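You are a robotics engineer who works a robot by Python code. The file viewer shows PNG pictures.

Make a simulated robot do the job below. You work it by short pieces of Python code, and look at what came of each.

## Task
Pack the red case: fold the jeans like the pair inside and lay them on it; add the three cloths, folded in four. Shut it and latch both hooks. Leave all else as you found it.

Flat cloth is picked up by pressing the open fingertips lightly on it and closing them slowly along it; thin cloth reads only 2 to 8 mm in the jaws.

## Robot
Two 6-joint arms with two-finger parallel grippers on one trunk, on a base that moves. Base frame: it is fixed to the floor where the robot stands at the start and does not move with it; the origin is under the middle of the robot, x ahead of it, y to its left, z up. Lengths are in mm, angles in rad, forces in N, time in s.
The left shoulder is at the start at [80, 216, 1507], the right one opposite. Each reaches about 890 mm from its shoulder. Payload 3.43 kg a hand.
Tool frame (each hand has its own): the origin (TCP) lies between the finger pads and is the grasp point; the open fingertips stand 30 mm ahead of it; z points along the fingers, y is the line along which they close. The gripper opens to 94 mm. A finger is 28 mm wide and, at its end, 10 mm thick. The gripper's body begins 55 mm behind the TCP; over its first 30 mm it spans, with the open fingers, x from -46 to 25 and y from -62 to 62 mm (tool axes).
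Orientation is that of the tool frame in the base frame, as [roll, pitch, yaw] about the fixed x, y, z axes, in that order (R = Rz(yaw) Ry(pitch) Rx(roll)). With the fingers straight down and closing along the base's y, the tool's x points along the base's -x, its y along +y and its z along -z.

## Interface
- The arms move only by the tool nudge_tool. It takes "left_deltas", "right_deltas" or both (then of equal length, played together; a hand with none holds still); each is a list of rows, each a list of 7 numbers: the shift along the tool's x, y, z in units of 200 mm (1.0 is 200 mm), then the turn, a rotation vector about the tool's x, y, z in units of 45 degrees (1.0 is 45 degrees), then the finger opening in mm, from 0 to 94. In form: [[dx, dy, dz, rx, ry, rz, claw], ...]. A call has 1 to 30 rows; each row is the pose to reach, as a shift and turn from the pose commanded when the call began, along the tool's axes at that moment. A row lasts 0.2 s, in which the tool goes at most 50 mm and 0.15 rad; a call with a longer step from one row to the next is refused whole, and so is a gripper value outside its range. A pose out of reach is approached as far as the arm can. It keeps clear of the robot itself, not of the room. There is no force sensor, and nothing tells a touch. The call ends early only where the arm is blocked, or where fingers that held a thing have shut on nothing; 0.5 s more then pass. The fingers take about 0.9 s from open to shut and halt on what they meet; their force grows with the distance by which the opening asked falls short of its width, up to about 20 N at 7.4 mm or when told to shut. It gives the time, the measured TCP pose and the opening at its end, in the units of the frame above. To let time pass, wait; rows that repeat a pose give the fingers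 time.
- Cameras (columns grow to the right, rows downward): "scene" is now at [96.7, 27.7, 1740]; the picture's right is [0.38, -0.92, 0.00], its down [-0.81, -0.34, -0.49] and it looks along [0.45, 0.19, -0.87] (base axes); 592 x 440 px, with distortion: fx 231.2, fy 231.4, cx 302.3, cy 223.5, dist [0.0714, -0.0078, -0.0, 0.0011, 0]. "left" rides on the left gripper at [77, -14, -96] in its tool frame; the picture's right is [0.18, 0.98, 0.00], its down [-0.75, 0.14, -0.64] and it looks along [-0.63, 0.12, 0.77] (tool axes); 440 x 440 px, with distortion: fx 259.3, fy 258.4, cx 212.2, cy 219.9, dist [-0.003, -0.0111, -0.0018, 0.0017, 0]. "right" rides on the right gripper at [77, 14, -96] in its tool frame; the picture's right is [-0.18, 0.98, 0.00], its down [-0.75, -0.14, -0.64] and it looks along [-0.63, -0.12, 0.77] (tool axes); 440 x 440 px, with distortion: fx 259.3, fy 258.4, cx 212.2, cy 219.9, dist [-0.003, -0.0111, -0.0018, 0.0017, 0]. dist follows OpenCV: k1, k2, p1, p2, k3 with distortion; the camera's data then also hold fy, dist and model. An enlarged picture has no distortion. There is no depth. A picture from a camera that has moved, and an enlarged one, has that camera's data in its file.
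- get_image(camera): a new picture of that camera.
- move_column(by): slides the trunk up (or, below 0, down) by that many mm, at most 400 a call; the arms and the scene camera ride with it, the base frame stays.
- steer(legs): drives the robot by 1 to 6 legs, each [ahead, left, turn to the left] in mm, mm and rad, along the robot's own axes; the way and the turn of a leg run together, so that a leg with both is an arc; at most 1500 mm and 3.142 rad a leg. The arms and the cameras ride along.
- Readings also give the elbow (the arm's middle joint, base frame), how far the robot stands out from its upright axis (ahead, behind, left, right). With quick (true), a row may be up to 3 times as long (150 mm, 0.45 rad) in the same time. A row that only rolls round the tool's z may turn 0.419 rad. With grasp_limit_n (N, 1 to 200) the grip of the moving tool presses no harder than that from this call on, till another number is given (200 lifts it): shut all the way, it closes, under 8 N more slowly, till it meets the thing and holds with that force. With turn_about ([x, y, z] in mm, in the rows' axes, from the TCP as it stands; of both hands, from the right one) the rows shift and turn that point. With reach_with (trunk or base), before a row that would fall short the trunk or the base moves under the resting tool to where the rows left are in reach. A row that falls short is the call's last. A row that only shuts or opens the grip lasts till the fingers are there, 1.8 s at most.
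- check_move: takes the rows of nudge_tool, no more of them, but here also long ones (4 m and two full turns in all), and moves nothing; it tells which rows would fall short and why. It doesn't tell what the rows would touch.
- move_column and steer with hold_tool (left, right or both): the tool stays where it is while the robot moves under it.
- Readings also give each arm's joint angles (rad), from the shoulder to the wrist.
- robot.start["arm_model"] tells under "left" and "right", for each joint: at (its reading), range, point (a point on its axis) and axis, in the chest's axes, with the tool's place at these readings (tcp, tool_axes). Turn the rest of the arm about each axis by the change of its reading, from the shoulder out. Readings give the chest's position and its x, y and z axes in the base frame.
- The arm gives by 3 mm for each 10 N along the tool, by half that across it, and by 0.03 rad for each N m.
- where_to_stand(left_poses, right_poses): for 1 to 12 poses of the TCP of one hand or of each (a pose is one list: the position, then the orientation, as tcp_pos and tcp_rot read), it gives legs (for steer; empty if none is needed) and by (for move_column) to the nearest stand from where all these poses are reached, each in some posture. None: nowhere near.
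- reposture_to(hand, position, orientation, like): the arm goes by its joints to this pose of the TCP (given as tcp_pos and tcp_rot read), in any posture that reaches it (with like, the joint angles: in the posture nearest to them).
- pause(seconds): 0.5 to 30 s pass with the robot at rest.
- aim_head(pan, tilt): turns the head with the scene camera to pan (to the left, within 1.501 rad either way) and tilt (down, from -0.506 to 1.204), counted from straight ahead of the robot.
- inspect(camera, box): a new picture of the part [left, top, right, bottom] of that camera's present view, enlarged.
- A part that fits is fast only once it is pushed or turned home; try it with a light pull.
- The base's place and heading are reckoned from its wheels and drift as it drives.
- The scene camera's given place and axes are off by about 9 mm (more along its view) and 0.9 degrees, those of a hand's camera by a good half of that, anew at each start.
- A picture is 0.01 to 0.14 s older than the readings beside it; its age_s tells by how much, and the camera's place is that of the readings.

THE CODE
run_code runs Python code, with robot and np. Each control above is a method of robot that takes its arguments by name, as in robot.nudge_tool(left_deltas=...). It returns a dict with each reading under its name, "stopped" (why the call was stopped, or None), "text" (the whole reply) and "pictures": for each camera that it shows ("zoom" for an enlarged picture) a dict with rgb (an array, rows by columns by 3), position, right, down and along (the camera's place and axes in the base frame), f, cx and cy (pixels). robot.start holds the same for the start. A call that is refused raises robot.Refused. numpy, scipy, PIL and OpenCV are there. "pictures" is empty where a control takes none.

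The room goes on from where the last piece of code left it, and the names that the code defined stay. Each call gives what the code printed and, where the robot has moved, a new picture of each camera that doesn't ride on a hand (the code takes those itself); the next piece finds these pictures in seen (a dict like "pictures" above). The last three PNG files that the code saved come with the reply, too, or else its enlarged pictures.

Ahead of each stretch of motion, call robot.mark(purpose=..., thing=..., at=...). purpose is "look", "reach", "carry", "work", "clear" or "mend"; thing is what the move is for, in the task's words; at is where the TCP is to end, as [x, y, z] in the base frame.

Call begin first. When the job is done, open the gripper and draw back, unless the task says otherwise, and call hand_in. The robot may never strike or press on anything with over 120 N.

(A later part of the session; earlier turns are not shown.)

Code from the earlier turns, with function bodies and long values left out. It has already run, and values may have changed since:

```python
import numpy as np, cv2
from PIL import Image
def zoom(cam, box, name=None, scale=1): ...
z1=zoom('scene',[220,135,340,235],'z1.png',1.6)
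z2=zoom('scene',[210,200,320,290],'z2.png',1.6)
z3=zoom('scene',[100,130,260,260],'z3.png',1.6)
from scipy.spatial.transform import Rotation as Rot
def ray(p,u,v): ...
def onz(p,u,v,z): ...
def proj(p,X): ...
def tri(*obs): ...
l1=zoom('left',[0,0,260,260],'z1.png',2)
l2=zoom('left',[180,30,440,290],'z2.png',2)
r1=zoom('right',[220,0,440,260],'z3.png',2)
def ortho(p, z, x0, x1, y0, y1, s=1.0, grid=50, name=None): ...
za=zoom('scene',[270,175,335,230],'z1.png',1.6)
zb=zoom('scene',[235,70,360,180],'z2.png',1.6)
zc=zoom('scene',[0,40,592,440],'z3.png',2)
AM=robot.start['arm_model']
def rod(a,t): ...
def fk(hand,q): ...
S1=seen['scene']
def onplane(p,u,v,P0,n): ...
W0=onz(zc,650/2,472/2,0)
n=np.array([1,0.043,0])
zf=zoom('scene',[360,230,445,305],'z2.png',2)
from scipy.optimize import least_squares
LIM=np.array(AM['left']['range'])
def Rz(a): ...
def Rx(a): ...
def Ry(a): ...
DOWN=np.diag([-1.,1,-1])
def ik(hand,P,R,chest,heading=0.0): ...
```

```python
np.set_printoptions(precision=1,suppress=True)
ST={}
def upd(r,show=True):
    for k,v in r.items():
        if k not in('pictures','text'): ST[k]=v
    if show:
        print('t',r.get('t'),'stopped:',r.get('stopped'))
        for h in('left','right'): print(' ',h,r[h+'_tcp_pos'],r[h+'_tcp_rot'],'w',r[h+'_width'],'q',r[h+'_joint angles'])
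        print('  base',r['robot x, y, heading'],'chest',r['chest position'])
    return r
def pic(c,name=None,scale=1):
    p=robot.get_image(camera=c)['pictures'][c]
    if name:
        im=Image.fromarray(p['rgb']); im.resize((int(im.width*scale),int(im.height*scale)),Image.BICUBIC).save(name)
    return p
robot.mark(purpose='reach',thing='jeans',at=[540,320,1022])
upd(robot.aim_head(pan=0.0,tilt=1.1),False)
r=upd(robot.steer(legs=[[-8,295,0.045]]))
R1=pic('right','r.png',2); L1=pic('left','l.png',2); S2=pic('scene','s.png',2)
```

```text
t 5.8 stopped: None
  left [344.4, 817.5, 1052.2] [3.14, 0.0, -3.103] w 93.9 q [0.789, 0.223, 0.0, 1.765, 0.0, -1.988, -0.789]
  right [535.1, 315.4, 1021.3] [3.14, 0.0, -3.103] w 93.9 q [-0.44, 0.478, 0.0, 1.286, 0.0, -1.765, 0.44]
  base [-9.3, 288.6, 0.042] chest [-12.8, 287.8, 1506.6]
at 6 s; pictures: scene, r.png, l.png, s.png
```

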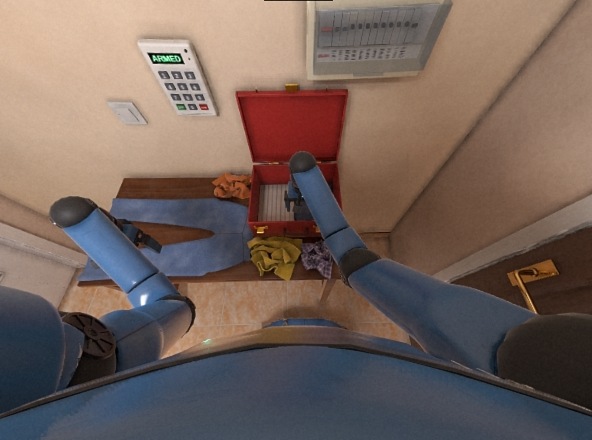

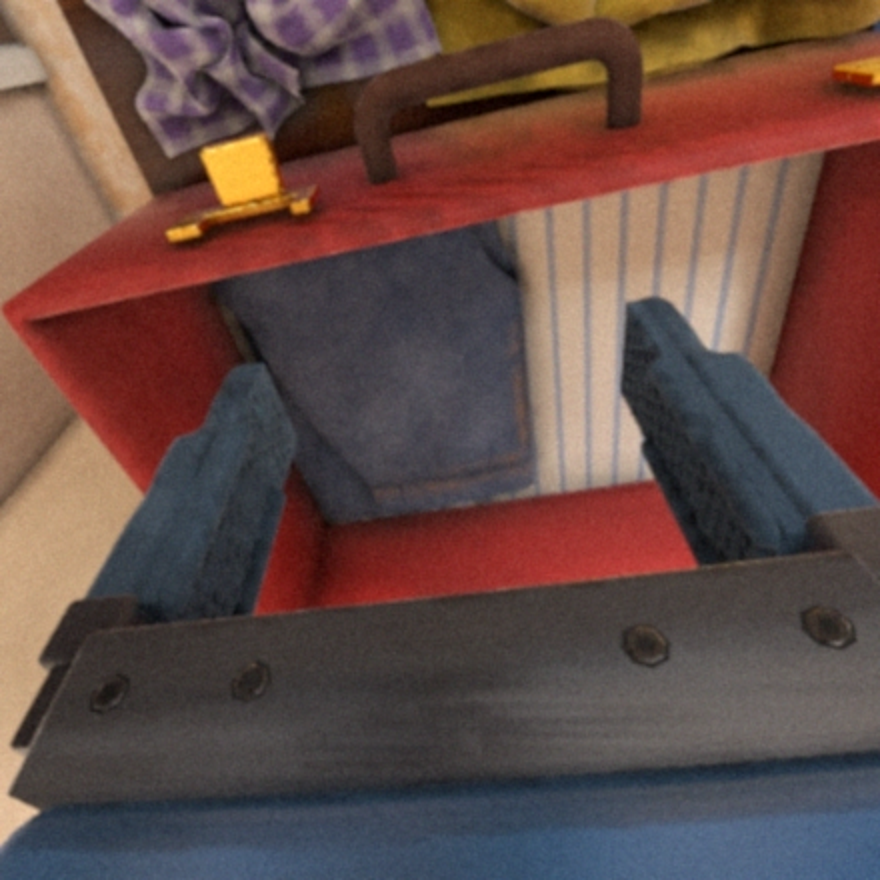

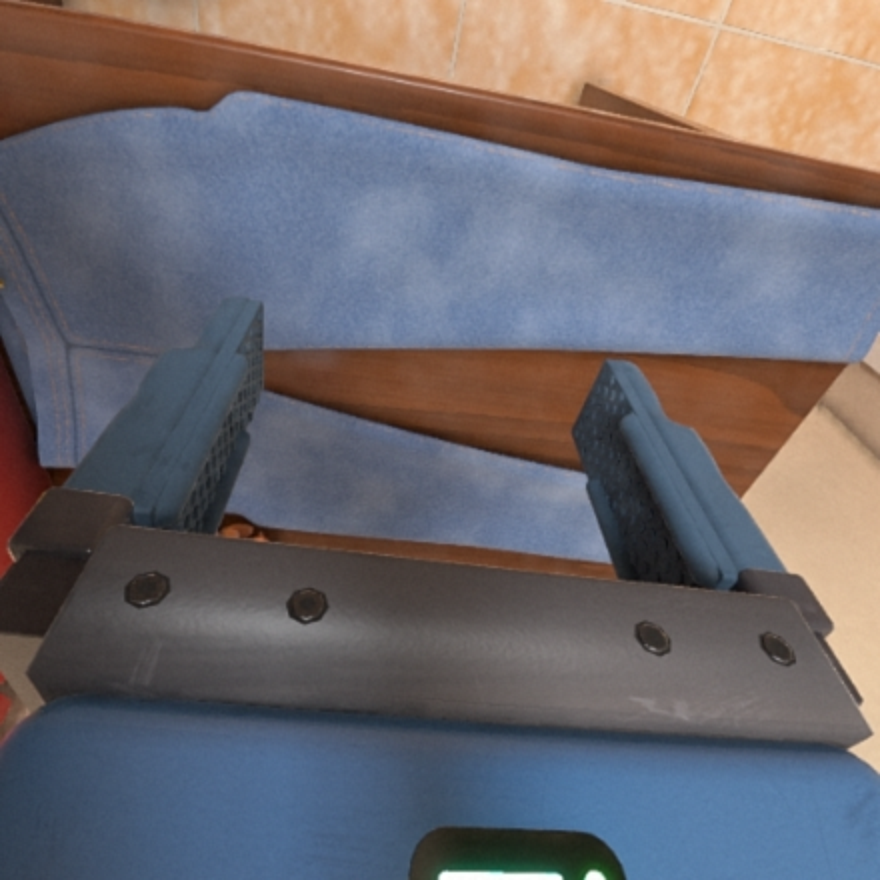

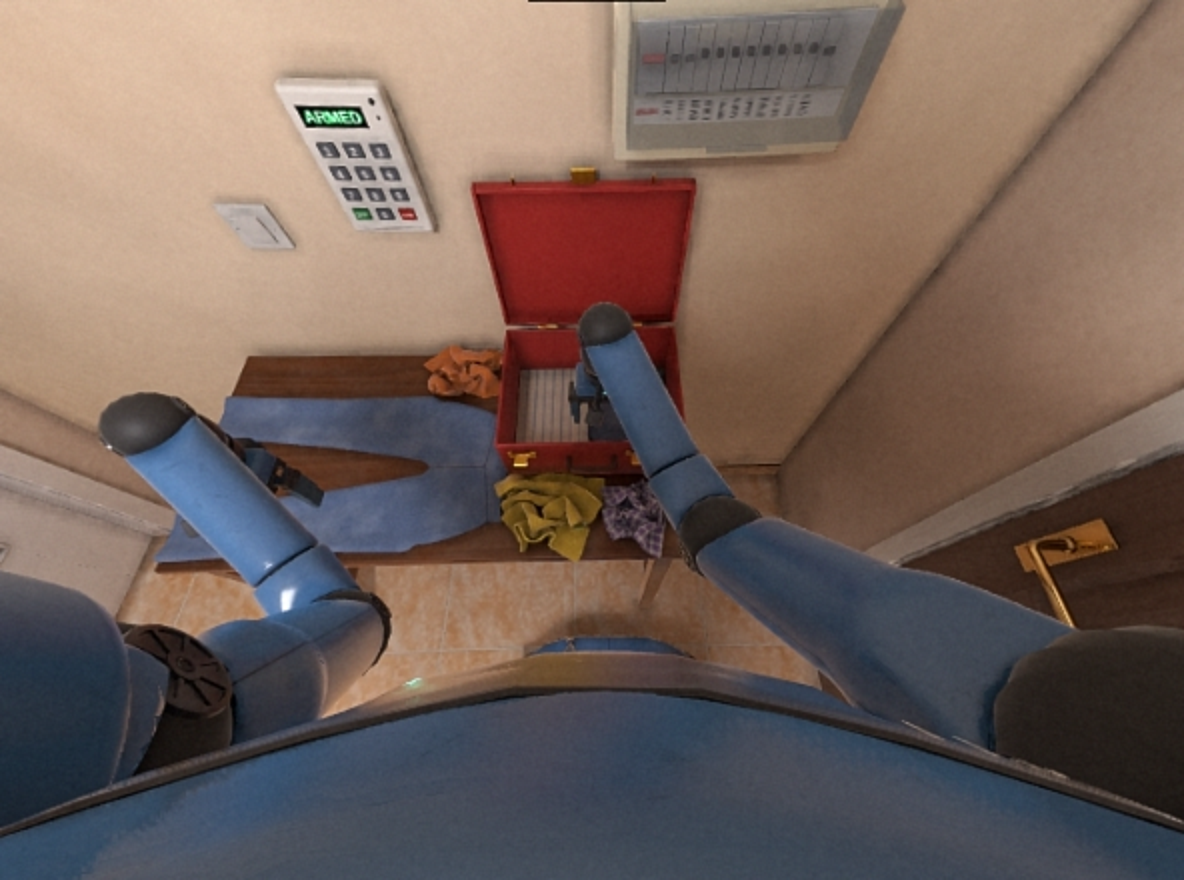

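```python
s2a=zoom('scene',[70,160,270,310],'z1.png',2)
s2b=zoom('scene',[235,150,355,290],'z2.png',2)
r1a=zoom('right',[90,80,290,280])
im=r1a['rgb'].astype(float); im=np.clip((im/255)**0.7*300,0,255).astype(np.uint8)
Image.fromarray(im).resize((880,880),Image.BICUBIC).save('z3.png')
```

```text
at 6 s; pictures: z1.png, z2.png, z3.png
```

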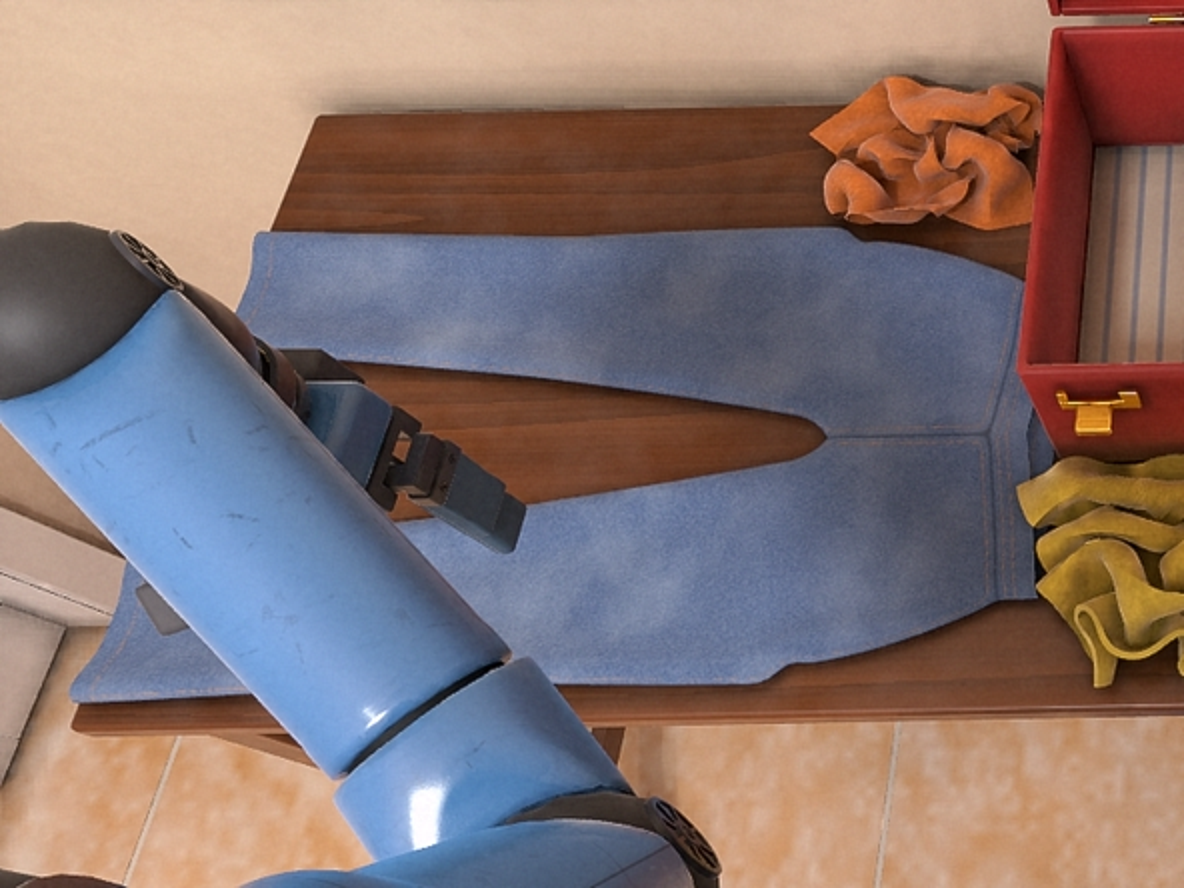

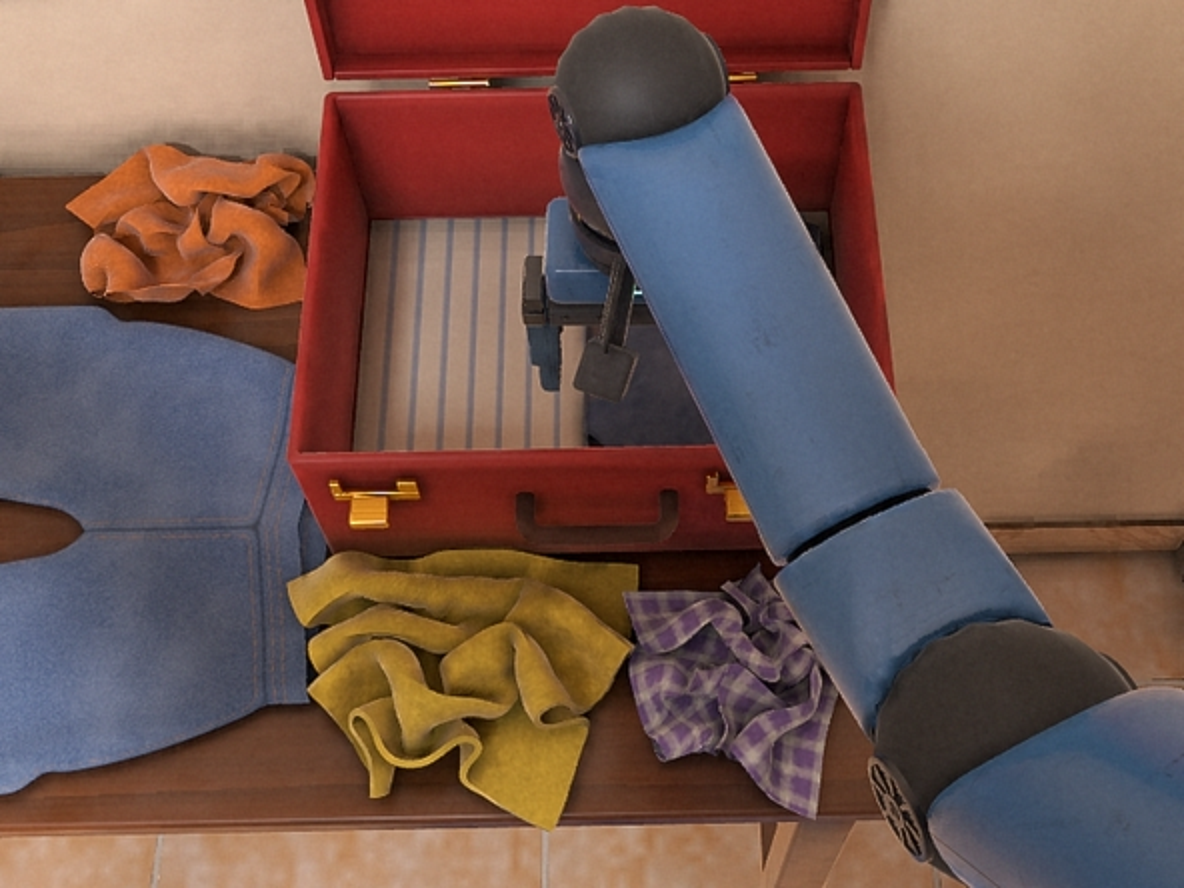

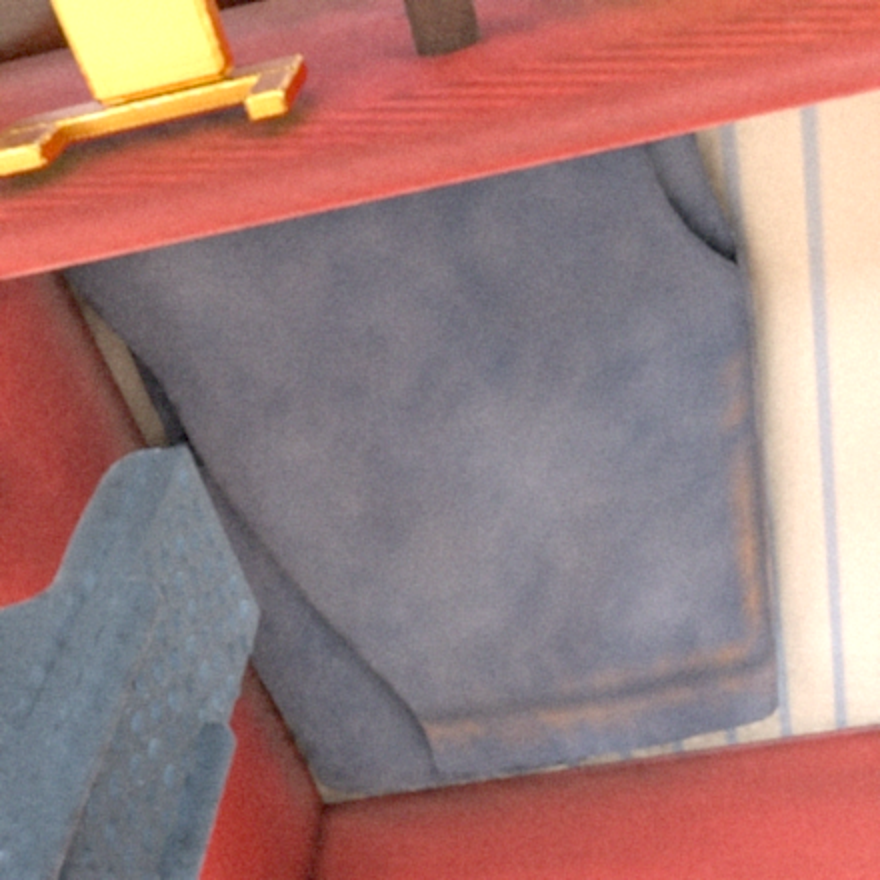

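```python
def camR(p): return np.stack([p['right'],p['down'],p['along']],1)
def corr(p,e,b=None):
    q=dict(p); R=camR(p); pos=np.array(p['position'])+R@e[:3]; R=R@Rot.from_rotvec(e[3:6]).as_matrix()
    if b is not None:
        c=np.array([b[3],b[4],0]); Rb=Rz(b[2]); pos=Rb@(pos-c)+c+np.array([b[0],b[1],0]); R=Rb@R
    q['position']=pos; q['right'],q['down'],q['along']=R[:,0],R[:,1],R[:,2]; return q
V={'z1':(z1,'scene',0,1.6),'z2':(z2,'scene',0,1.6),'z3':(z3,'scene',0,1.6),'za':(za,'scene',0,1.6),'zb':(zb,'scene',0,1.6),'zf':(zf,'scene',0,2),
   'l1':(l1,'left',0,2),'l2':(l2,'left',0,2),'r1':(r1,'right',0,2),
   's2a':(s2a,'scene',1,2),'s2b':(s2b,'scene',1,2),'R1':(R1,'right',1,2),'L1':(L1,'left',1,2),'r1a':(r1a,'right',1,2)}
F={'purpleA':[('z2',543,288),('l1',232,474),('s2b',624,593),('R1',440,52),('zf',124,544)],
'yellowB':[('z2',573,261),('l1',222,518),('s2b',638,565),('R1',428,104),('zf',187,541)],
'caseFL':[('z1',112,462),('l1',703,800),('s2b',290,458),('s2a',1018,368)],
'junction':[('z3',722,435),('l2',203,545),('s2a',989,433),('s2b',256,526),('L1',68,345)],
'waistN':[('l2',143,248),('s2a',1036,600),('s2b',308,703)],
'notch':[('l2',612,182),('s2a',790,664),('L1',210,110)],
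'yellowH':[('z2',345,517),('s2b',552,829)],
'orangeI':[('z1',73,179),('z3',694,164),('s2a',809,133),('s2b',66,207)],
'tableBL':[('z3',358,50),('s2a',318,116)],
'hemFar':[('z3',275,123),('s2a',257,233)],
'caseBL':[('z1',318,128),('s2b',328,93)],
'caseBR':[('z1',852,264),('s2b',861,84)],
'caseFR':[('z1',712,648),('R1',5,308),('zf',672,775)],
'purpleO':[('z2',807,348),('R1',170,157),('zf',337,733)],
'floorBL':[('z1',355,276),('s2b',371,219)],
'modelW':[('za',636,208),('zf',925,383),('r1a',437,770)],
'tabLr':[('z1',185,562),('l1',549,658),('s2b',388,527)],
'tabLl':[('z1',151,552),('l1',616,661),('s2b',349,527)],
'tabRr':[('z1',556,677),('R1',200,149),('zf',381,633)],
'tabRl':[('z1',518,666),('R1',266,135),('zf',331,572)],
'yellowL':[('z2',165,410),('l1',636,122),('s2b',372,797)],
}
def tcp(h,r=None):
    r=r or ST
    return np.array(r[h+'_tcp_pos'],float), Rot.from_euler('xyz',r[h+'_tcp_rot']).as_matrix()
T1={h:tcp(h) for h in('left','right')}
# tool-fixed points: view, hand, sx, y, u, v, weight
TP=[('L1','left',1,-47,263,302),('L1','left',-1,-47,263,385),('L1','left',1,47,607,361),('L1','left',-1,47,572,432),
    ('R1','right',1,47,626,303),('R1','right',-1,47,623,385),('R1','right',1,-47,266,364),('R1','right',-1,-47,297,437),
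    ('s2a','left',1,-56,512,553),('s2a','left',-1,-56,526,507),('s2b','right',1,52,550,391)]
def sc(u,s): return (u+0.5)/s-0.5
names=list(F)
X0=np.array([tri(*[(V[v][0],sc(u,V[v][3]),sc(w,V[v][3])) for v,u,w in F[n]])[0] for n in names])
def unpack(x): return {'scene':x[0:6],'left':x[6:12],'right':x[12:18]},x[18:21],x[21:23],x[23:].reshape(-1,3)
def res(x):
    E,b,tp,X=unpack(x); out=[]
    C={k:corr(p,E[c],None if s==1 else [*b,0,0]) for k,(p,c,s,_) in V.items()}
    for n,P in zip(names,X):
        for v,u,w in F[n]:
            s=V[v][3]; d=np.linalg.norm(P-C[v]['position'])
            out+=list((proj(C[v],P)[0]-[sc(u,s),sc(w,s)])/C[v]['f']*d/1.3)
    for v,h,sx,y,u,w in TP:
        P=T1[h][0]+T1[h][1]@[sx*tp[0],y,tp[1]]; s=V[v][3]; d=np.linalg.norm(P-C[v]['position'])
        out+=list((proj(C[v],P)[0]-[sc(u,s),sc(w,s)])/C[v]['f']*d/(0.8 if v[0]!='s' else 2))
    out+=list(E['scene']/[5,5,8,.009,.009,.009])+list(E['left']/[3,3,4,.005,.005,.005])+list(E['right']/[3,3,4,.005,.005,.005])
    out+=list(b/[5,5,0.005])+[(tp[0]-13)/1.5,(tp[1]-29.5)/1]
    return np.array(out)
x0=np.concatenate([np.zeros(21),[13,30],X0.ravel()])
sol=least_squares(res,x0,loss='soft_l1',x_scale='jac')
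E,b01,tp,X=unpack(sol.x)
np.set_printoptions(precision=4,suppress=True); print(E,b01,tp, np.sqrt(np.mean(sol.fun**2)))
np.set_printoptions(precision=1,suppress=True)
cov=np.linalg.inv(sol.jac.T@sol.jac); sd=np.sqrt(np.diag(cov))[23:].reshape(-1,3)
for n,P,s in zip(names,X,sd): print(n,P,s)
print(sol.fun[-45:])
```

```text
{'scene': array([-3.4618, -3.5784, 10.6409,  0.0039, -0.0044, -0.0021]), 'left': array([-1.7194, -2.367 , -2.3147,  0.0018,  0.0048,  0.0029]), 'right': array([-6.5073, -2.4739,  4.6492,  0.0019, -0.0039,  0.0008])} [-0.28   -1.8085 -0.0022] [12.897  29.0417] 2.9819927811581617
purpleA [473.  325.  806.5] [1.2 1.  2.9]
yellowB [494.  316.6 805.9] [1.3 1.  2.9]
caseFL [499.3 527.3 937.2] [2.2 1.5 3.9]
junction [514.1 581.5 804.1] [1.4 1.2 2.7]
waistN [387.1 526.  808.6] [ 3.3  2.3 10.7]
notch [336.6 689.7 801. ] [1.1 1.2 2.3]
yellowH [312.7 362.6 804.5] [2.  1.8 7.1]
orangeI [773.7 768.8 812.4] [4.6 4.1 6.9]
tableBL [ 791.4 1200.5  793.1] [ 6.8  9.9 10.2]
hemFar [ 664.2 1191.   807.4] [5.5 9.3 9.5]
caseBL [783.1 542.4 938.7] [5.4 3.1 6.6]
caseBR [792.4 175.5 953.4] [5.4 1.6 6.5]
caseFR [516.2 159.3 940.3] [1.3 1.4 2.3]
purpleO [490.5 197.4 845.7] [12.4 45.3 97.3]
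floorBL [776.8 534.2 803.7] [5.4 3.1 7.9]
modelW [755.5 239.4 832.6] [4.1 1.5 4.9]
tabLr [468.5 468.5 909.1] [1.8 1.2 3.3]
tabLl [467.5 491.5 907.8] [1.9 1.3 3.6]
tabRr [482.6 238.1 909.7] [1.2 1.2 2.8]
tabRl [482.3 261.6 907.1] [1.2 1.1 3.1]
yellowL [324.8 474.5 820.5] [1.1 1.1 3.6]
[-0.3  0.3  0.1  0.  -0.7 -0.3 -0.2 -0.5  0.1 -0.1 -0.8  1.2  0.2 -0.2
  0.7 -0.3 -0.6 -0.3 -0.9  0.2  0.1 -0.  -0.7 -0.7  1.3  0.4 -0.5 -0.2
 -0.6 -0.8 -0.6  0.4  1.   0.6 -2.2 -0.8  1.2  0.4 -0.8  0.2 -0.1 -0.4
 -0.4 -0.1 -0.5]
at 6 s; pictures: none, as the robot has not moved
```

```python
def report(sol):
    i=0
    for n in names:
        for v,u,w in F[n]:
            e=sol.fun[i:i+2]; i+=2
            if np.abs(e).max()>2: print('big',n,v,e)
report(sol)
F['purpleO']=[('z2',807,348),('R1',170,157)]
sol=least_squares(res,x0,loss='soft_l1',x_scale='jac'); report(sol)
E,b01,tp,X=unpack(sol.x)
np.set_printoptions(precision=4,suppress=True); print(E,b01,tp, np.sqrt(np.mean(sol.fun**2)))
np.set_printoptions(precision=1,suppress=True)
FX=dict(zip(names,X)); print(FX)
ortho(corr(s2a,E['scene']),804,250,850,450,1250,1.4,name='o1.png');
ortho(corr(L1,E['left']),804,250,850,450,1250,1.4,name='o2.png');
```

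```text
big junction z3 [0.1 2.5]
big purpleO z2 [-17.5 -15.7]
big purpleO zf [24.  19.6]
big junction z3 [0.1 2.4]
{'scene': array([-2.6863, -3.6663, 11.2031,  0.0039, -0.0052, -0.0025]), 'left': array([-1.7661, -2.4235, -2.2193,  0.0017,  0.0051,  0.0027]), 'right': array([-6.5711, -2.5862,  4.7851,  0.0012, -0.0033, -0.0003])} [-0.4561 -1.7357 -0.0026] [12.8902 29.0924] 0.46430218761200187
{'purpleA': array([473.1, 325. , 806.4]), 'yellowB': array([494.1, 316.7, 805.9]), 'caseFL': array([499.4, 527.2, 937. ]), 'junction': array([514.2, 581.5, 803.9]), 'waistN': array([387.2, 526. , 808.3]), 'notch': array([336.6, 689.6, 800.8]), 'yellowH': array([312.8, 362.5, 804.5]), 'orangeI': array([773.9, 769.2, 811.8]), 'tableBL': array([ 791.7, 1201.5,  792.4]), 'hemFar': array([ 664.2, 1191.7,  806.9]), 'caseBL': array([783.4, 542.6, 938.1]), 'caseBR': array([793. , 175.7, 952.6]), 'caseFR': array([516.4, 159.5, 940.4]), 'purpleO': array([497.7, 175.2, 799.9]), 'floorBL': array([777.1, 534.5, 803. ]), 'modelW': array([755.1, 239.7, 833. ]), 'tabLr': array([468.6, 468.4, 909. ]), 'tabLl': array([467.6, 491.4, 907.6]), 'tabRr': array([482.7, 238.1, 909.7]), 'tabRl': array([482.4, 261.7, 907.2]), 'yellowL': array([324.9, 474.5, 820.3])}
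at 6 s; pictures: o1.png, o2.png
```

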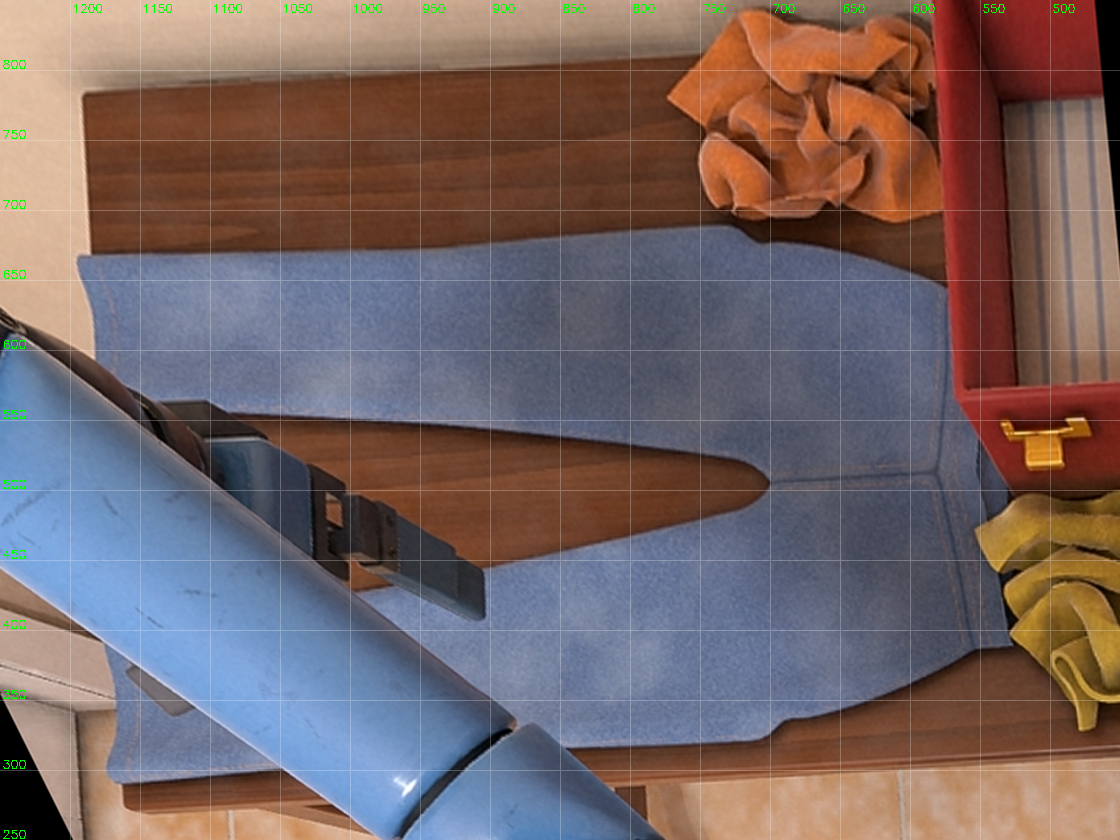

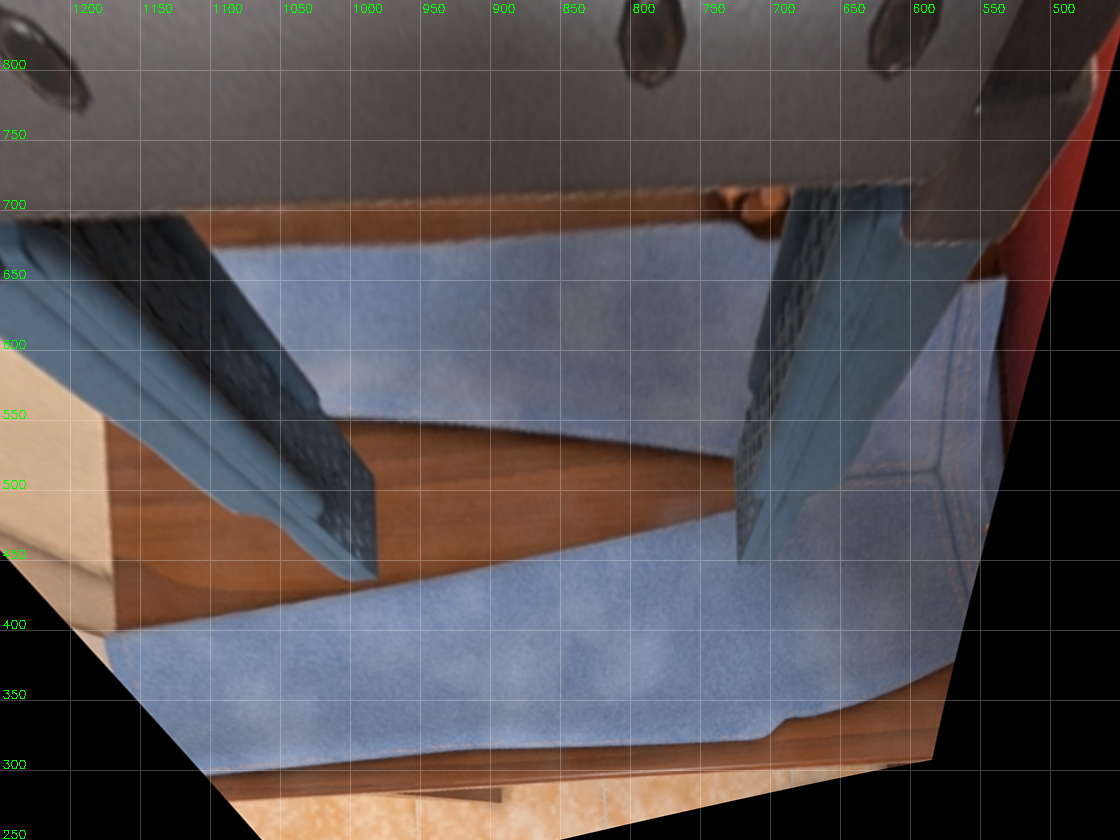

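```python
from scipy.interpolate import CubicSpline, PchipInterpolator
from scipy.spatial.transform import Slerp, RotationSpline
CMD={}; WID={'left':94.,'right':94.}
def sync(hs=('left','right')):
    for h in hs: CMD[h]=tcp(h)
def chest(): return np.array(ST['chest position'],float), float(np.arctan2(ST['chest axes'][0][1],ST['chest axes'][0][0]))
def ori(yaw,tilt=0.,tdir=0.):
    """fingers down, turned by yaw (deg; 0: closing along y, camera toward the robot), fingers leaned by tilt deg toward heading tdir deg"""
    a=np.radians(tdir); ax=np.array([np.sin(a),-np.cos(a),0])
    return Rot.from_rotvec(ax*np.radians(tilt)).as_matrix()@Rz(np.radians(yaw))@DOWN
def tip(P,R): return np.array(P,float)-30*R[:,2]   # TCP for a fingertip-centre position
def rows_of(h,poses):
    P0,R0=CMD[h]; out=[]
    for P,R,w in poses:
        d=R0.T@(np.array(P)-P0)/200; rv=Rot.from_matrix(R0.T@R).as_rotvec()/(np.pi/4)
        out.append([*map(float,d),*map(float,rv),float(np.clip(w,0,94))])
    return out
def steps(h,poses):
    P0,R0=CMD[h]; ms=ma=0
    for P,R,w in poses:
        ms=max(ms,np.linalg.norm(P-P0)); ma=max(ma,Rot.from_matrix(R0.T@R).magnitude()); P0,R0=P,R
    return ms,ma
def spline(h,wps,start=None,ts=None):
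    """wps: list of (P,R,w) -> function of s in 0..1, and its length in rows at unit speed"""
    s0=start or (CMD[h][0],CMD[h][1],WID[h])
    W=[s0]+list(wps); P=np.array([w[0] for w in W],float); Rs=Rot.from_matrix([w[1] for w in W]); ws=[w[2] for w in W]
    if ts is None:
        d=[max(np.linalg.norm(P[i+1]-P[i]),(Rs[i].inv()*Rs[i+1]).magnitude()*300,1e-3) for i in range(len(W)-1)]
        t=np.concatenate([[0],np.cumsum(d)]); t/=t[-1]
    else: t=np.array([0]+list(ts),float)
    fp=PchipInterpolator(t,P); fr=Slerp(t,Rs)
    return lambda s:(fp(s),fr(np.clip(s,0,1)).as_matrix(),float(np.interp(s,t,ws)))
def ease(n,a=0.25):
    u=(np.arange(n)+0.5)/n; v=np.minimum(1,np.minimum(u,1-u)/a+0.15) if a>0 else np.ones(n); s=np.cumsum(v); return s/s[-1]
def plan(fs,vmax=42,amax=0.135,a=0.25,nmin=1):
    for n in range(nmin,200):
        out={h:[f(s) for s in ease(n,a)] for h,f in fs.items()}
        if all((lambda m:m[0]<=vmax and m[1]<=amax)(steps(h,p)) for h,p in out.items()): return out
def chk(pl,ch=None,hd=None,v=False):
    c,h0=chest(); c=c if ch is None else np.array(ch,float); h0=h0 if hd is None else hd
    for h,ps in pl.items():
        qs=[];mg=[];ez=[]; qp=np.array(ST[h+'_joint angles']) if ch is None else None
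        for P,R,w in ps:
            s=ik(h,P,R,c,h0)
            if not s: mg.append(-9); continue
            b=s[0] if qp is None else min(s,key=lambda t:np.abs(t[0]-qp).sum())
            qp=b[0]; qs.append(b[0]); mg.append(round(float(b[1]),2)); ez.append(b[2][2])
        print(h,'n',len(ps),'min margin',min(mg),'at',int(np.argmin(mg)),'max dq',round(float(np.abs(np.diff(qs,axis=0)).max()),2) if len(qs)>1 else None,'min elbow z',round(min(ez)) if ez else None,'q end',np.round(qs[-1],2).tolist() if qs else None)
        if v: print(mg)
def run(pl,show=True,**kw):
    n=len(next(iter(pl.values()))); k=int(np.ceil(n/30)); per=int(np.ceil(n/k))
    for i in range(0,n,per):
        args={h+'_deltas':rows_of(h,p[i:i+per]) for h,p in pl.items()}
        r=robot.nudge_tool(**args,**kw); upd(r,False)
        if r['stopped']:
            print('STOPPED',r['stopped']); print(r['text'][:600]); sync(list(pl))
            for h in pl: WID[h]=pl[h][min(i+per,n)-1][2]
            break
        for h,p in pl.items():
            P,R,w=p[min(i+per,n)-1]; CMD[h]=(np.array(P,float),R); WID[h]=w
    if show: state(list(pl))
    return r
def state(hs=('left','right')):
    for h in hs:
        P,R=tcp(h); print(h,'tcp',P,'err',P-CMD[h][0],'rot err',round(Rot.from_matrix(R.T@CMD[h][1]).magnitude(),3),'w',ST[h+'_width'],'t',ST['t'])
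def cam(c): return corr(robot.get_image(camera=c)['pictures'][c],E[c])
def zc_(c,box): return corr(robot.inspect(camera=c,box=[int(b) for b in box])['pictures']['zoom'],E[c])
def save(p,name,s=2,g=1.0):
    im=p['rgb'] if isinstance(p,dict) else p
    if g!=1: im=(255*(im/255.)**g).astype(np.uint8)
    Image.fromarray(im).resize((int(im.shape[1]*s),int(im.shape[0]*s)),Image.BICUBIC).save(name)
robot.mark(purpose='reach',thing='jeans',at=[430,1340,960])
r=upd(robot.steer(legs=[[105,517,0.005]]))
r=upd(robot.move_column(by=-70)); sync()
```

```text
t 9.2 stopped: None
  left [436.6, 1329.4, 1052.1] [3.14, 0.0, -3.114] w 93.9 q [0.789, 0.223, 0.0, 1.765, 0.0, -1.988, -0.789]
  right [622.5, 825.5, 1021.5] [3.14, 0.0, -3.112] w 93.9 q [-0.442, 0.478, 0.0, 1.286, 0.0, -1.765, 0.44]
  base [73.4, 806.4, 0.031] chest [74.2, 803.5, 1506.6]
t 10.7 stopped: None
  left [436.5, 1331.4, 981.7] [-3.142, 0.0, -3.114] w 93.9 q [0.789, 0.223, 0.0, 1.765, 0.0, -1.988, -0.789]
  right [623.1, 827.4, 952.0] [3.14, 0.0, -3.112] w 93.9 q [-0.44, 0.478, 0.0, 1.286, 0.0, -1.763, 0.44]
  base [73.5, 806.6, 0.033] chest [74.5, 805.8, 1436.9]
at 11 s; pictures: scene
```

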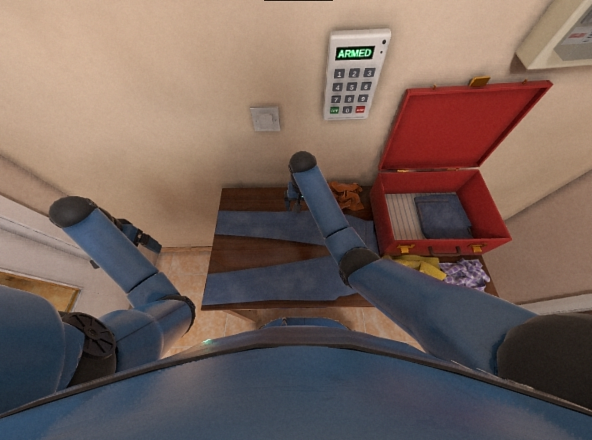

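```python
s3a=zc_('scene',[190,175,400,320]); 
ortho(s3a,804,230,830,450,1250,1.4,name='o1.png')
s3b=zc_('scene',[400,180,490,250]); save(s3b,'z1.png',2,0.8)
L3=cam('left'); R3=cam('right')
save(np.hstack([L3['rgb'],R3['rgb']]),'z2.png',1.6)
```

```text
at 11 s; pictures: o1.png, z1.png, z2.png
```

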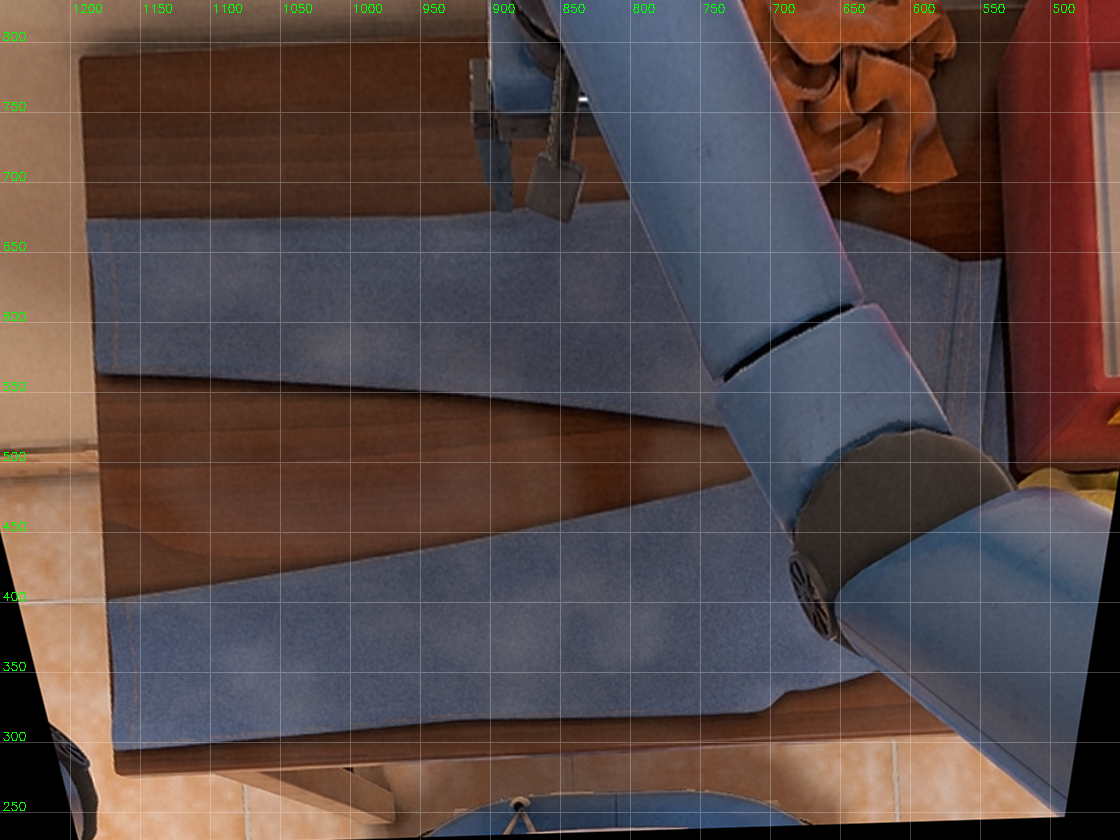

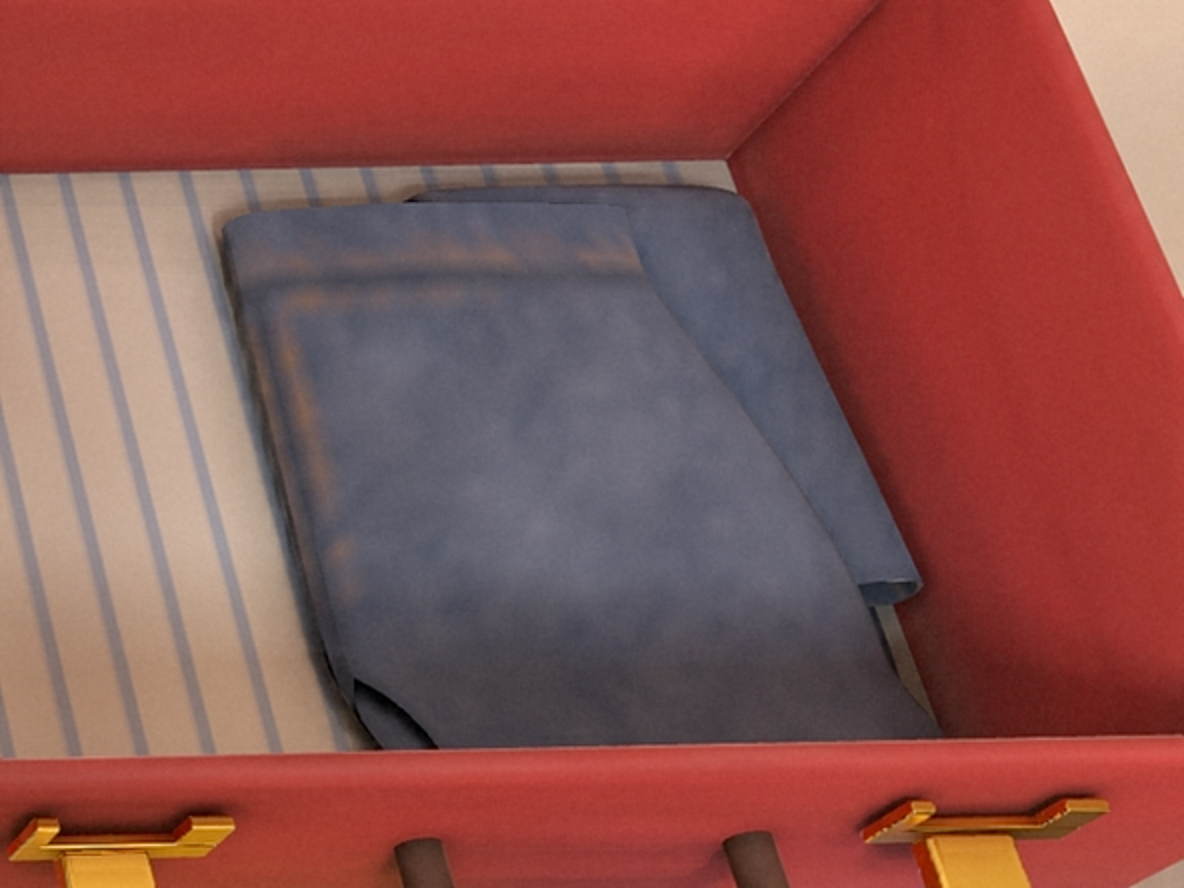

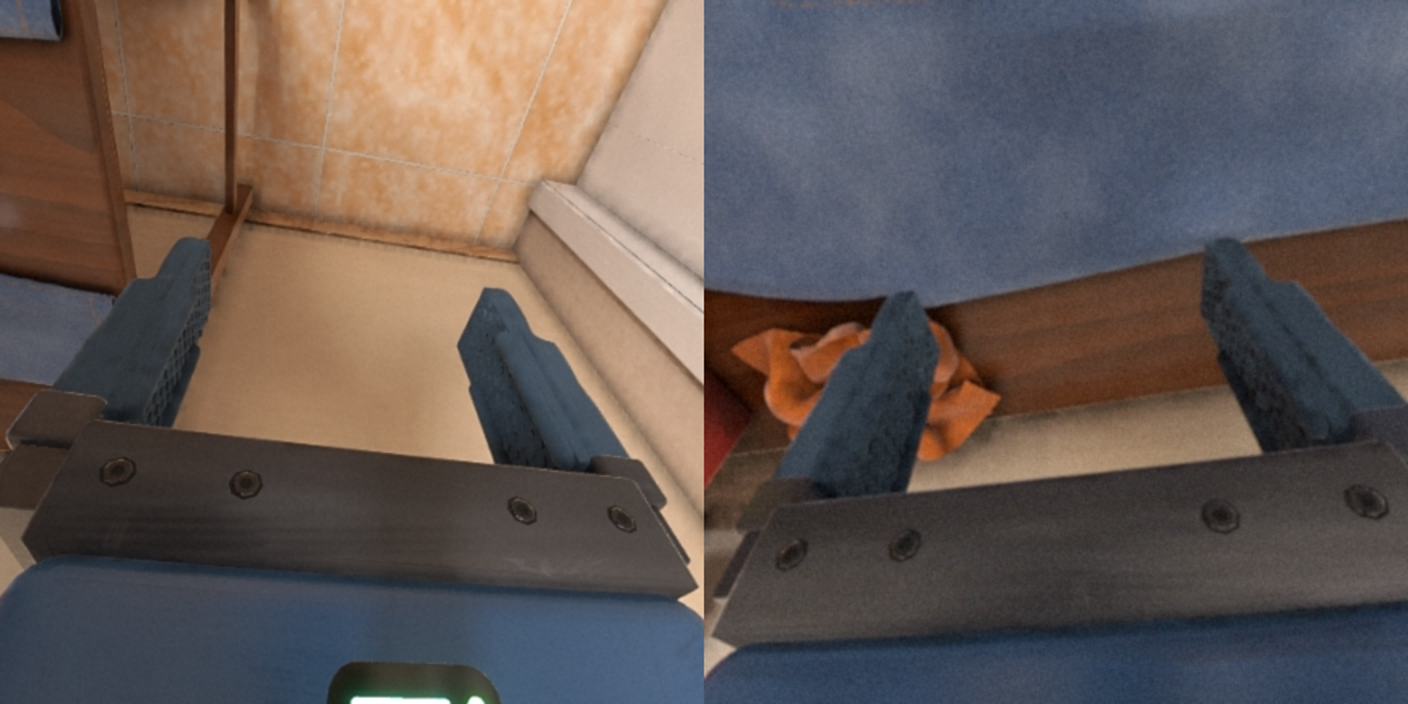

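```python
a=ortho(s3b,828,480,820,130,420,2)
b=ortho(corr(R1,E['right']),828,480,820,130,420,2)
save(np.hstack([a,b]),'o1.png',1,0.7)
print(tri((s3b,sc(627,2),sc(208,2)),(corr(r1a,E['right']),sc(437,2),sc(770,2))))
print(tri((s3b,sc(355,2),sc(680,2)),(corr(r1a,E['right']),sc(740,2),sc(262,2))))
print(tri((s3b,sc(226,2),sc(222,2)),(corr(r1a,E['right']),sc(777,2),sc(712,2))))
print(tri((s3b,sc(728,2),sc(160,2)),(corr(r1a,E['right']),sc(325,2),sc(803,2))))
```

```text
(array([742.3, 242.6, 846.4]), [1.5, 1.5])
(array([579.8, 355. , 830. ]), [1.0, 1.0])
(array([747. , 362.6, 828.6]), [0.3, 0.3])
(array([777.3, 189.6, 825.1]), [1.9, 1.9])
at 11 s; pictures: o1.png
```

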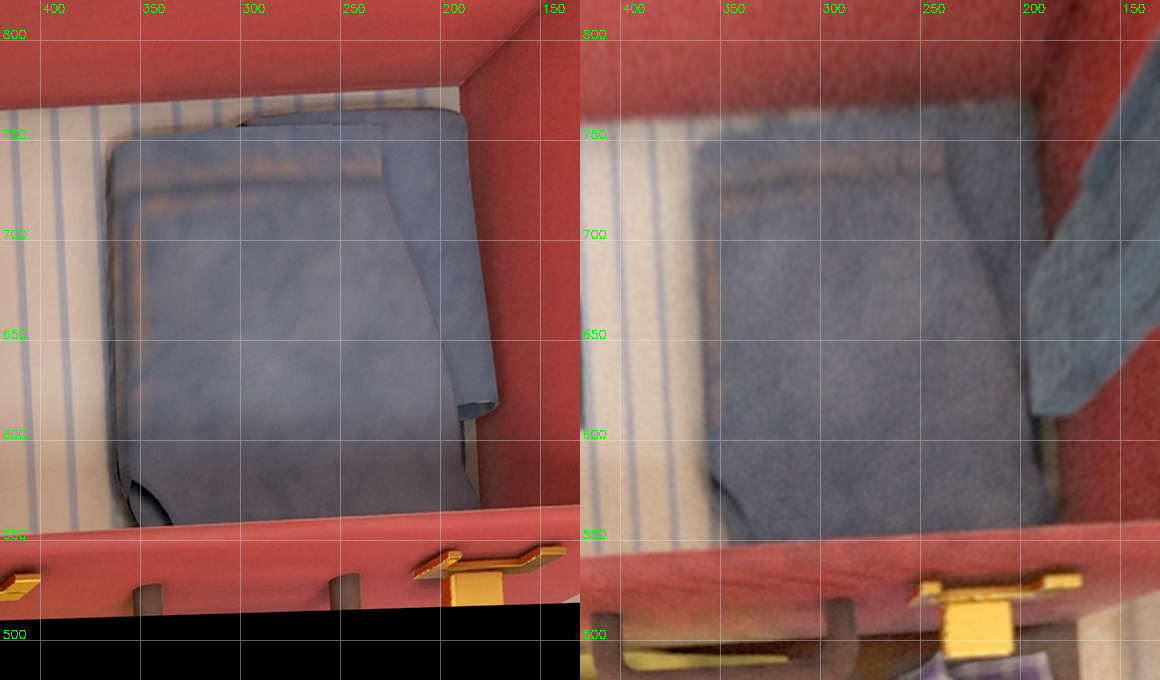

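```python
ZT=798.
RL=ori(95); RR=ori(-70)
gL=np.array([317.,1141,0]); gR=np.array([383.,608,0])
pl=plan({'left':spline('left',[(tip(gL+[0,0,845],RL),RL,52)]),
         'right':spline('right',[(np.array([470,700,925.]),ori(-45),70),(tip(gR+[0,0,845],RR),RR,52)])})
chk(pl)
robot.mark(purpose='reach',thing='jeans: near hem and hip',at=list(pl['left'][-1][0]))
run(pl)
L4=cam('left'); R4=cam('right')
save(np.hstack([L4['rgb'],R4['rgb']]),'z2.png',1.6)
```

```text
left n 15 min margin 0.02 at 0 max dq 0.16 min elbow z 1073 q end [0.58, -0.42, 0.0, 2.07, -0.0, -1.65, 1.05]
right n 15 min margin 0.13 at 5 max dq 0.09 min elbow z 1073 q end [-0.04, -0.37, 0.0, 2.04, -0.0, -1.67, 1.29]
left tcp [ 346.4 1187.8  901.7] err [29.4 46.8 26.7] rot err 0.41 w 60.8 t 13.3
right tcp [434.3 665.7 910. ] err [51.3 57.7 35. ] rot err 0.26 w 63.1 t 13.3
at 13 s; pictures: scene, z2.png
```

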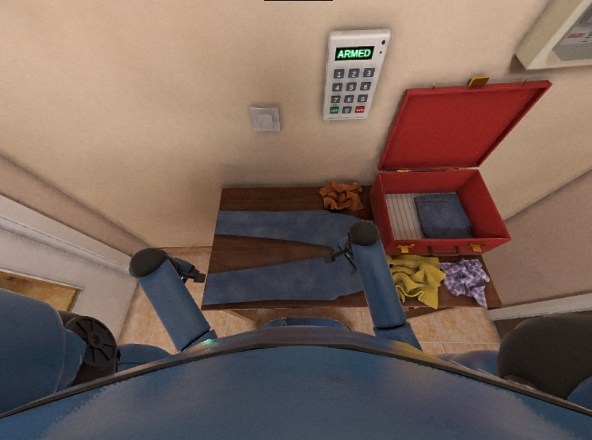

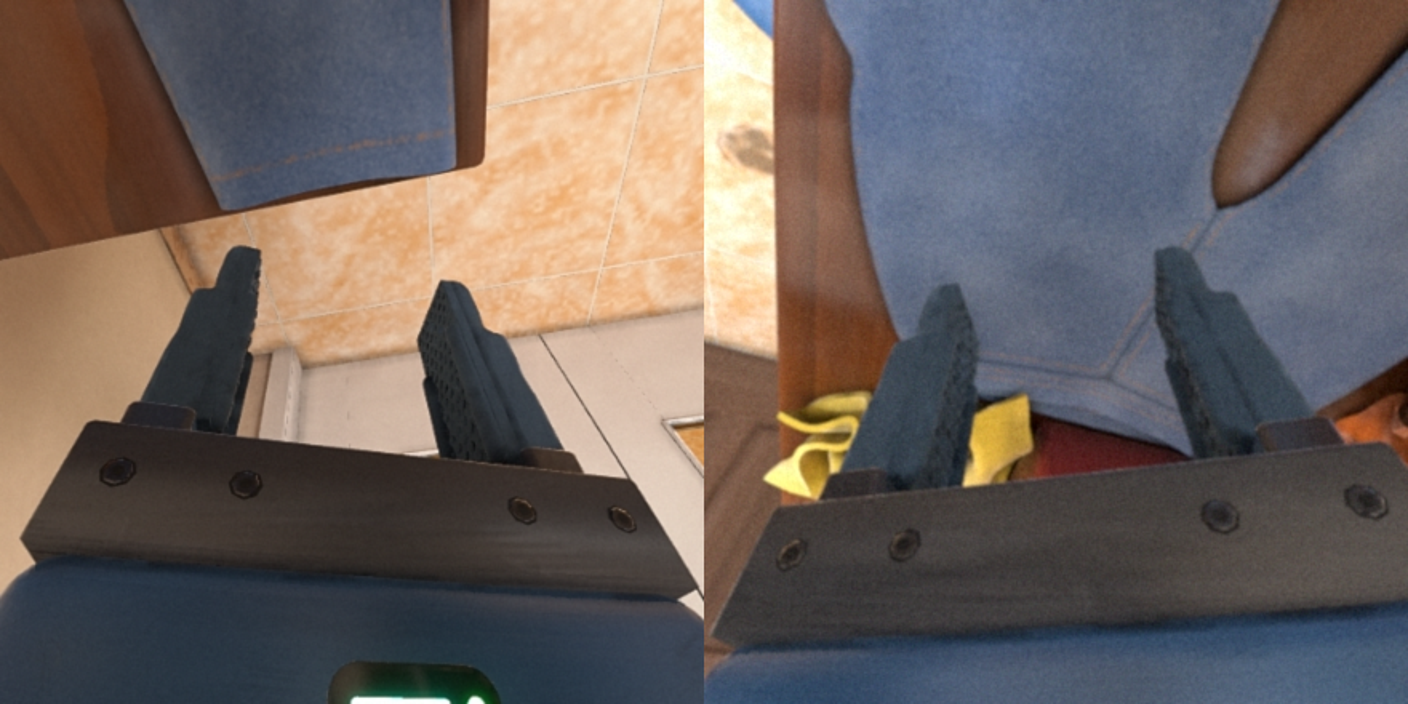

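```python
print(ST)
for h in pl:
    print(h,[np.round(np.linalg.norm(p[0]-tcp(h)[0]),1) for p in pl[h]])
sync()
rem={h:pl[h][11:] for h in pl}
print(robot.check_move(**{h+'_deltas':rows_of(h,p) for h,p in rem.items()})['text'])
```

```text
{'stopped': None, 't': 13.3, 'left_tcp_pos': [346.4, 1187.8, 901.7], 'left_tcp_rot': [3.14, 0.0, -1.894], 'left_width': 60.8, 'left_joint angles': [0.66, -0.267, 0.0, 2.044, -0.002, -1.78, 0.559], 'left_elbow': [102.0, 986.0, 1078.0], 'right_tcp_pos': [434.3, 665.7, 910.0], 'right_tcp_rot': [3.136, 0.0, 2.18], 'right_width': 63.1, 'right_joint angles': [-0.23, -0.194, 0.0, 2.009, 0.002, -1.812, 1.222], 'right_elbow': [128.0, 584.0, 1074.0], 'trunk travel left (down, up)': [-768.0, 72.0], 'robot x, y, heading': [73.4, 806.6, 0.033], 'stands out': [410.0, 370.0, 430.0, 360.0], 'chest position': [73.4, 805.4, 1436.9], 'chest axes': [[0.9996, 0.0289, 0.0004], [-0.0289, 0.9996, 0.0002], [-0.0004, -0.0002, 1.0]], 'head pan, tilt': [-0.002, 1.098], 'left hand out of reach, approached as far as the arm can': "row 11 (row 11: the arm would meet the robot's body; short by 9.0 mm and 0.052 rad)", "left joints allow a turn about the tool's z of": [3.491, -2.443], "right joints allow a turn about the tool's z of": [1.745, -4.189]}
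left [np.float64(181.7), np.float64(170.6), np.float64(154.1), np.float64(133.8), np.float64(113.6), np.float64(93.4), np.float64(73.2), np.float64(52.9), np.float64(32.7), np.float64(12.5), np.float64(7.8), np.float64(28.0), np.float64(44.5), np.float64(55.6), np.float64(61.4)]
right [np.float64(245.6), np.float64(232.9), np.float64(213.6), np.float64(189.3), np.float64(164.3), np.float64(138.6), np.float64(112.4), np.float64(85.7), np.float64(58.6), np.float64(30.7), np.float64(1.3), np.float64(30.6), np.float64(57.2), np.float64(75.3), np.float64(84.8)]
left hand would fall short: row 1, 2, 3, 4 (row 1: the arm would meet the robot's body; short by 28.0 mm and 0.175 rad; no clear posture reaches the last pose from here; it does with the base 0.0 mm ahead and 100.0 to the left; it does with the tool turned by [-0.209, 0.175, 0.0] rad about the base axes; with reach_with the robot looks for a place from which the rows are in reach)
at 13 s; pictures: scene
```

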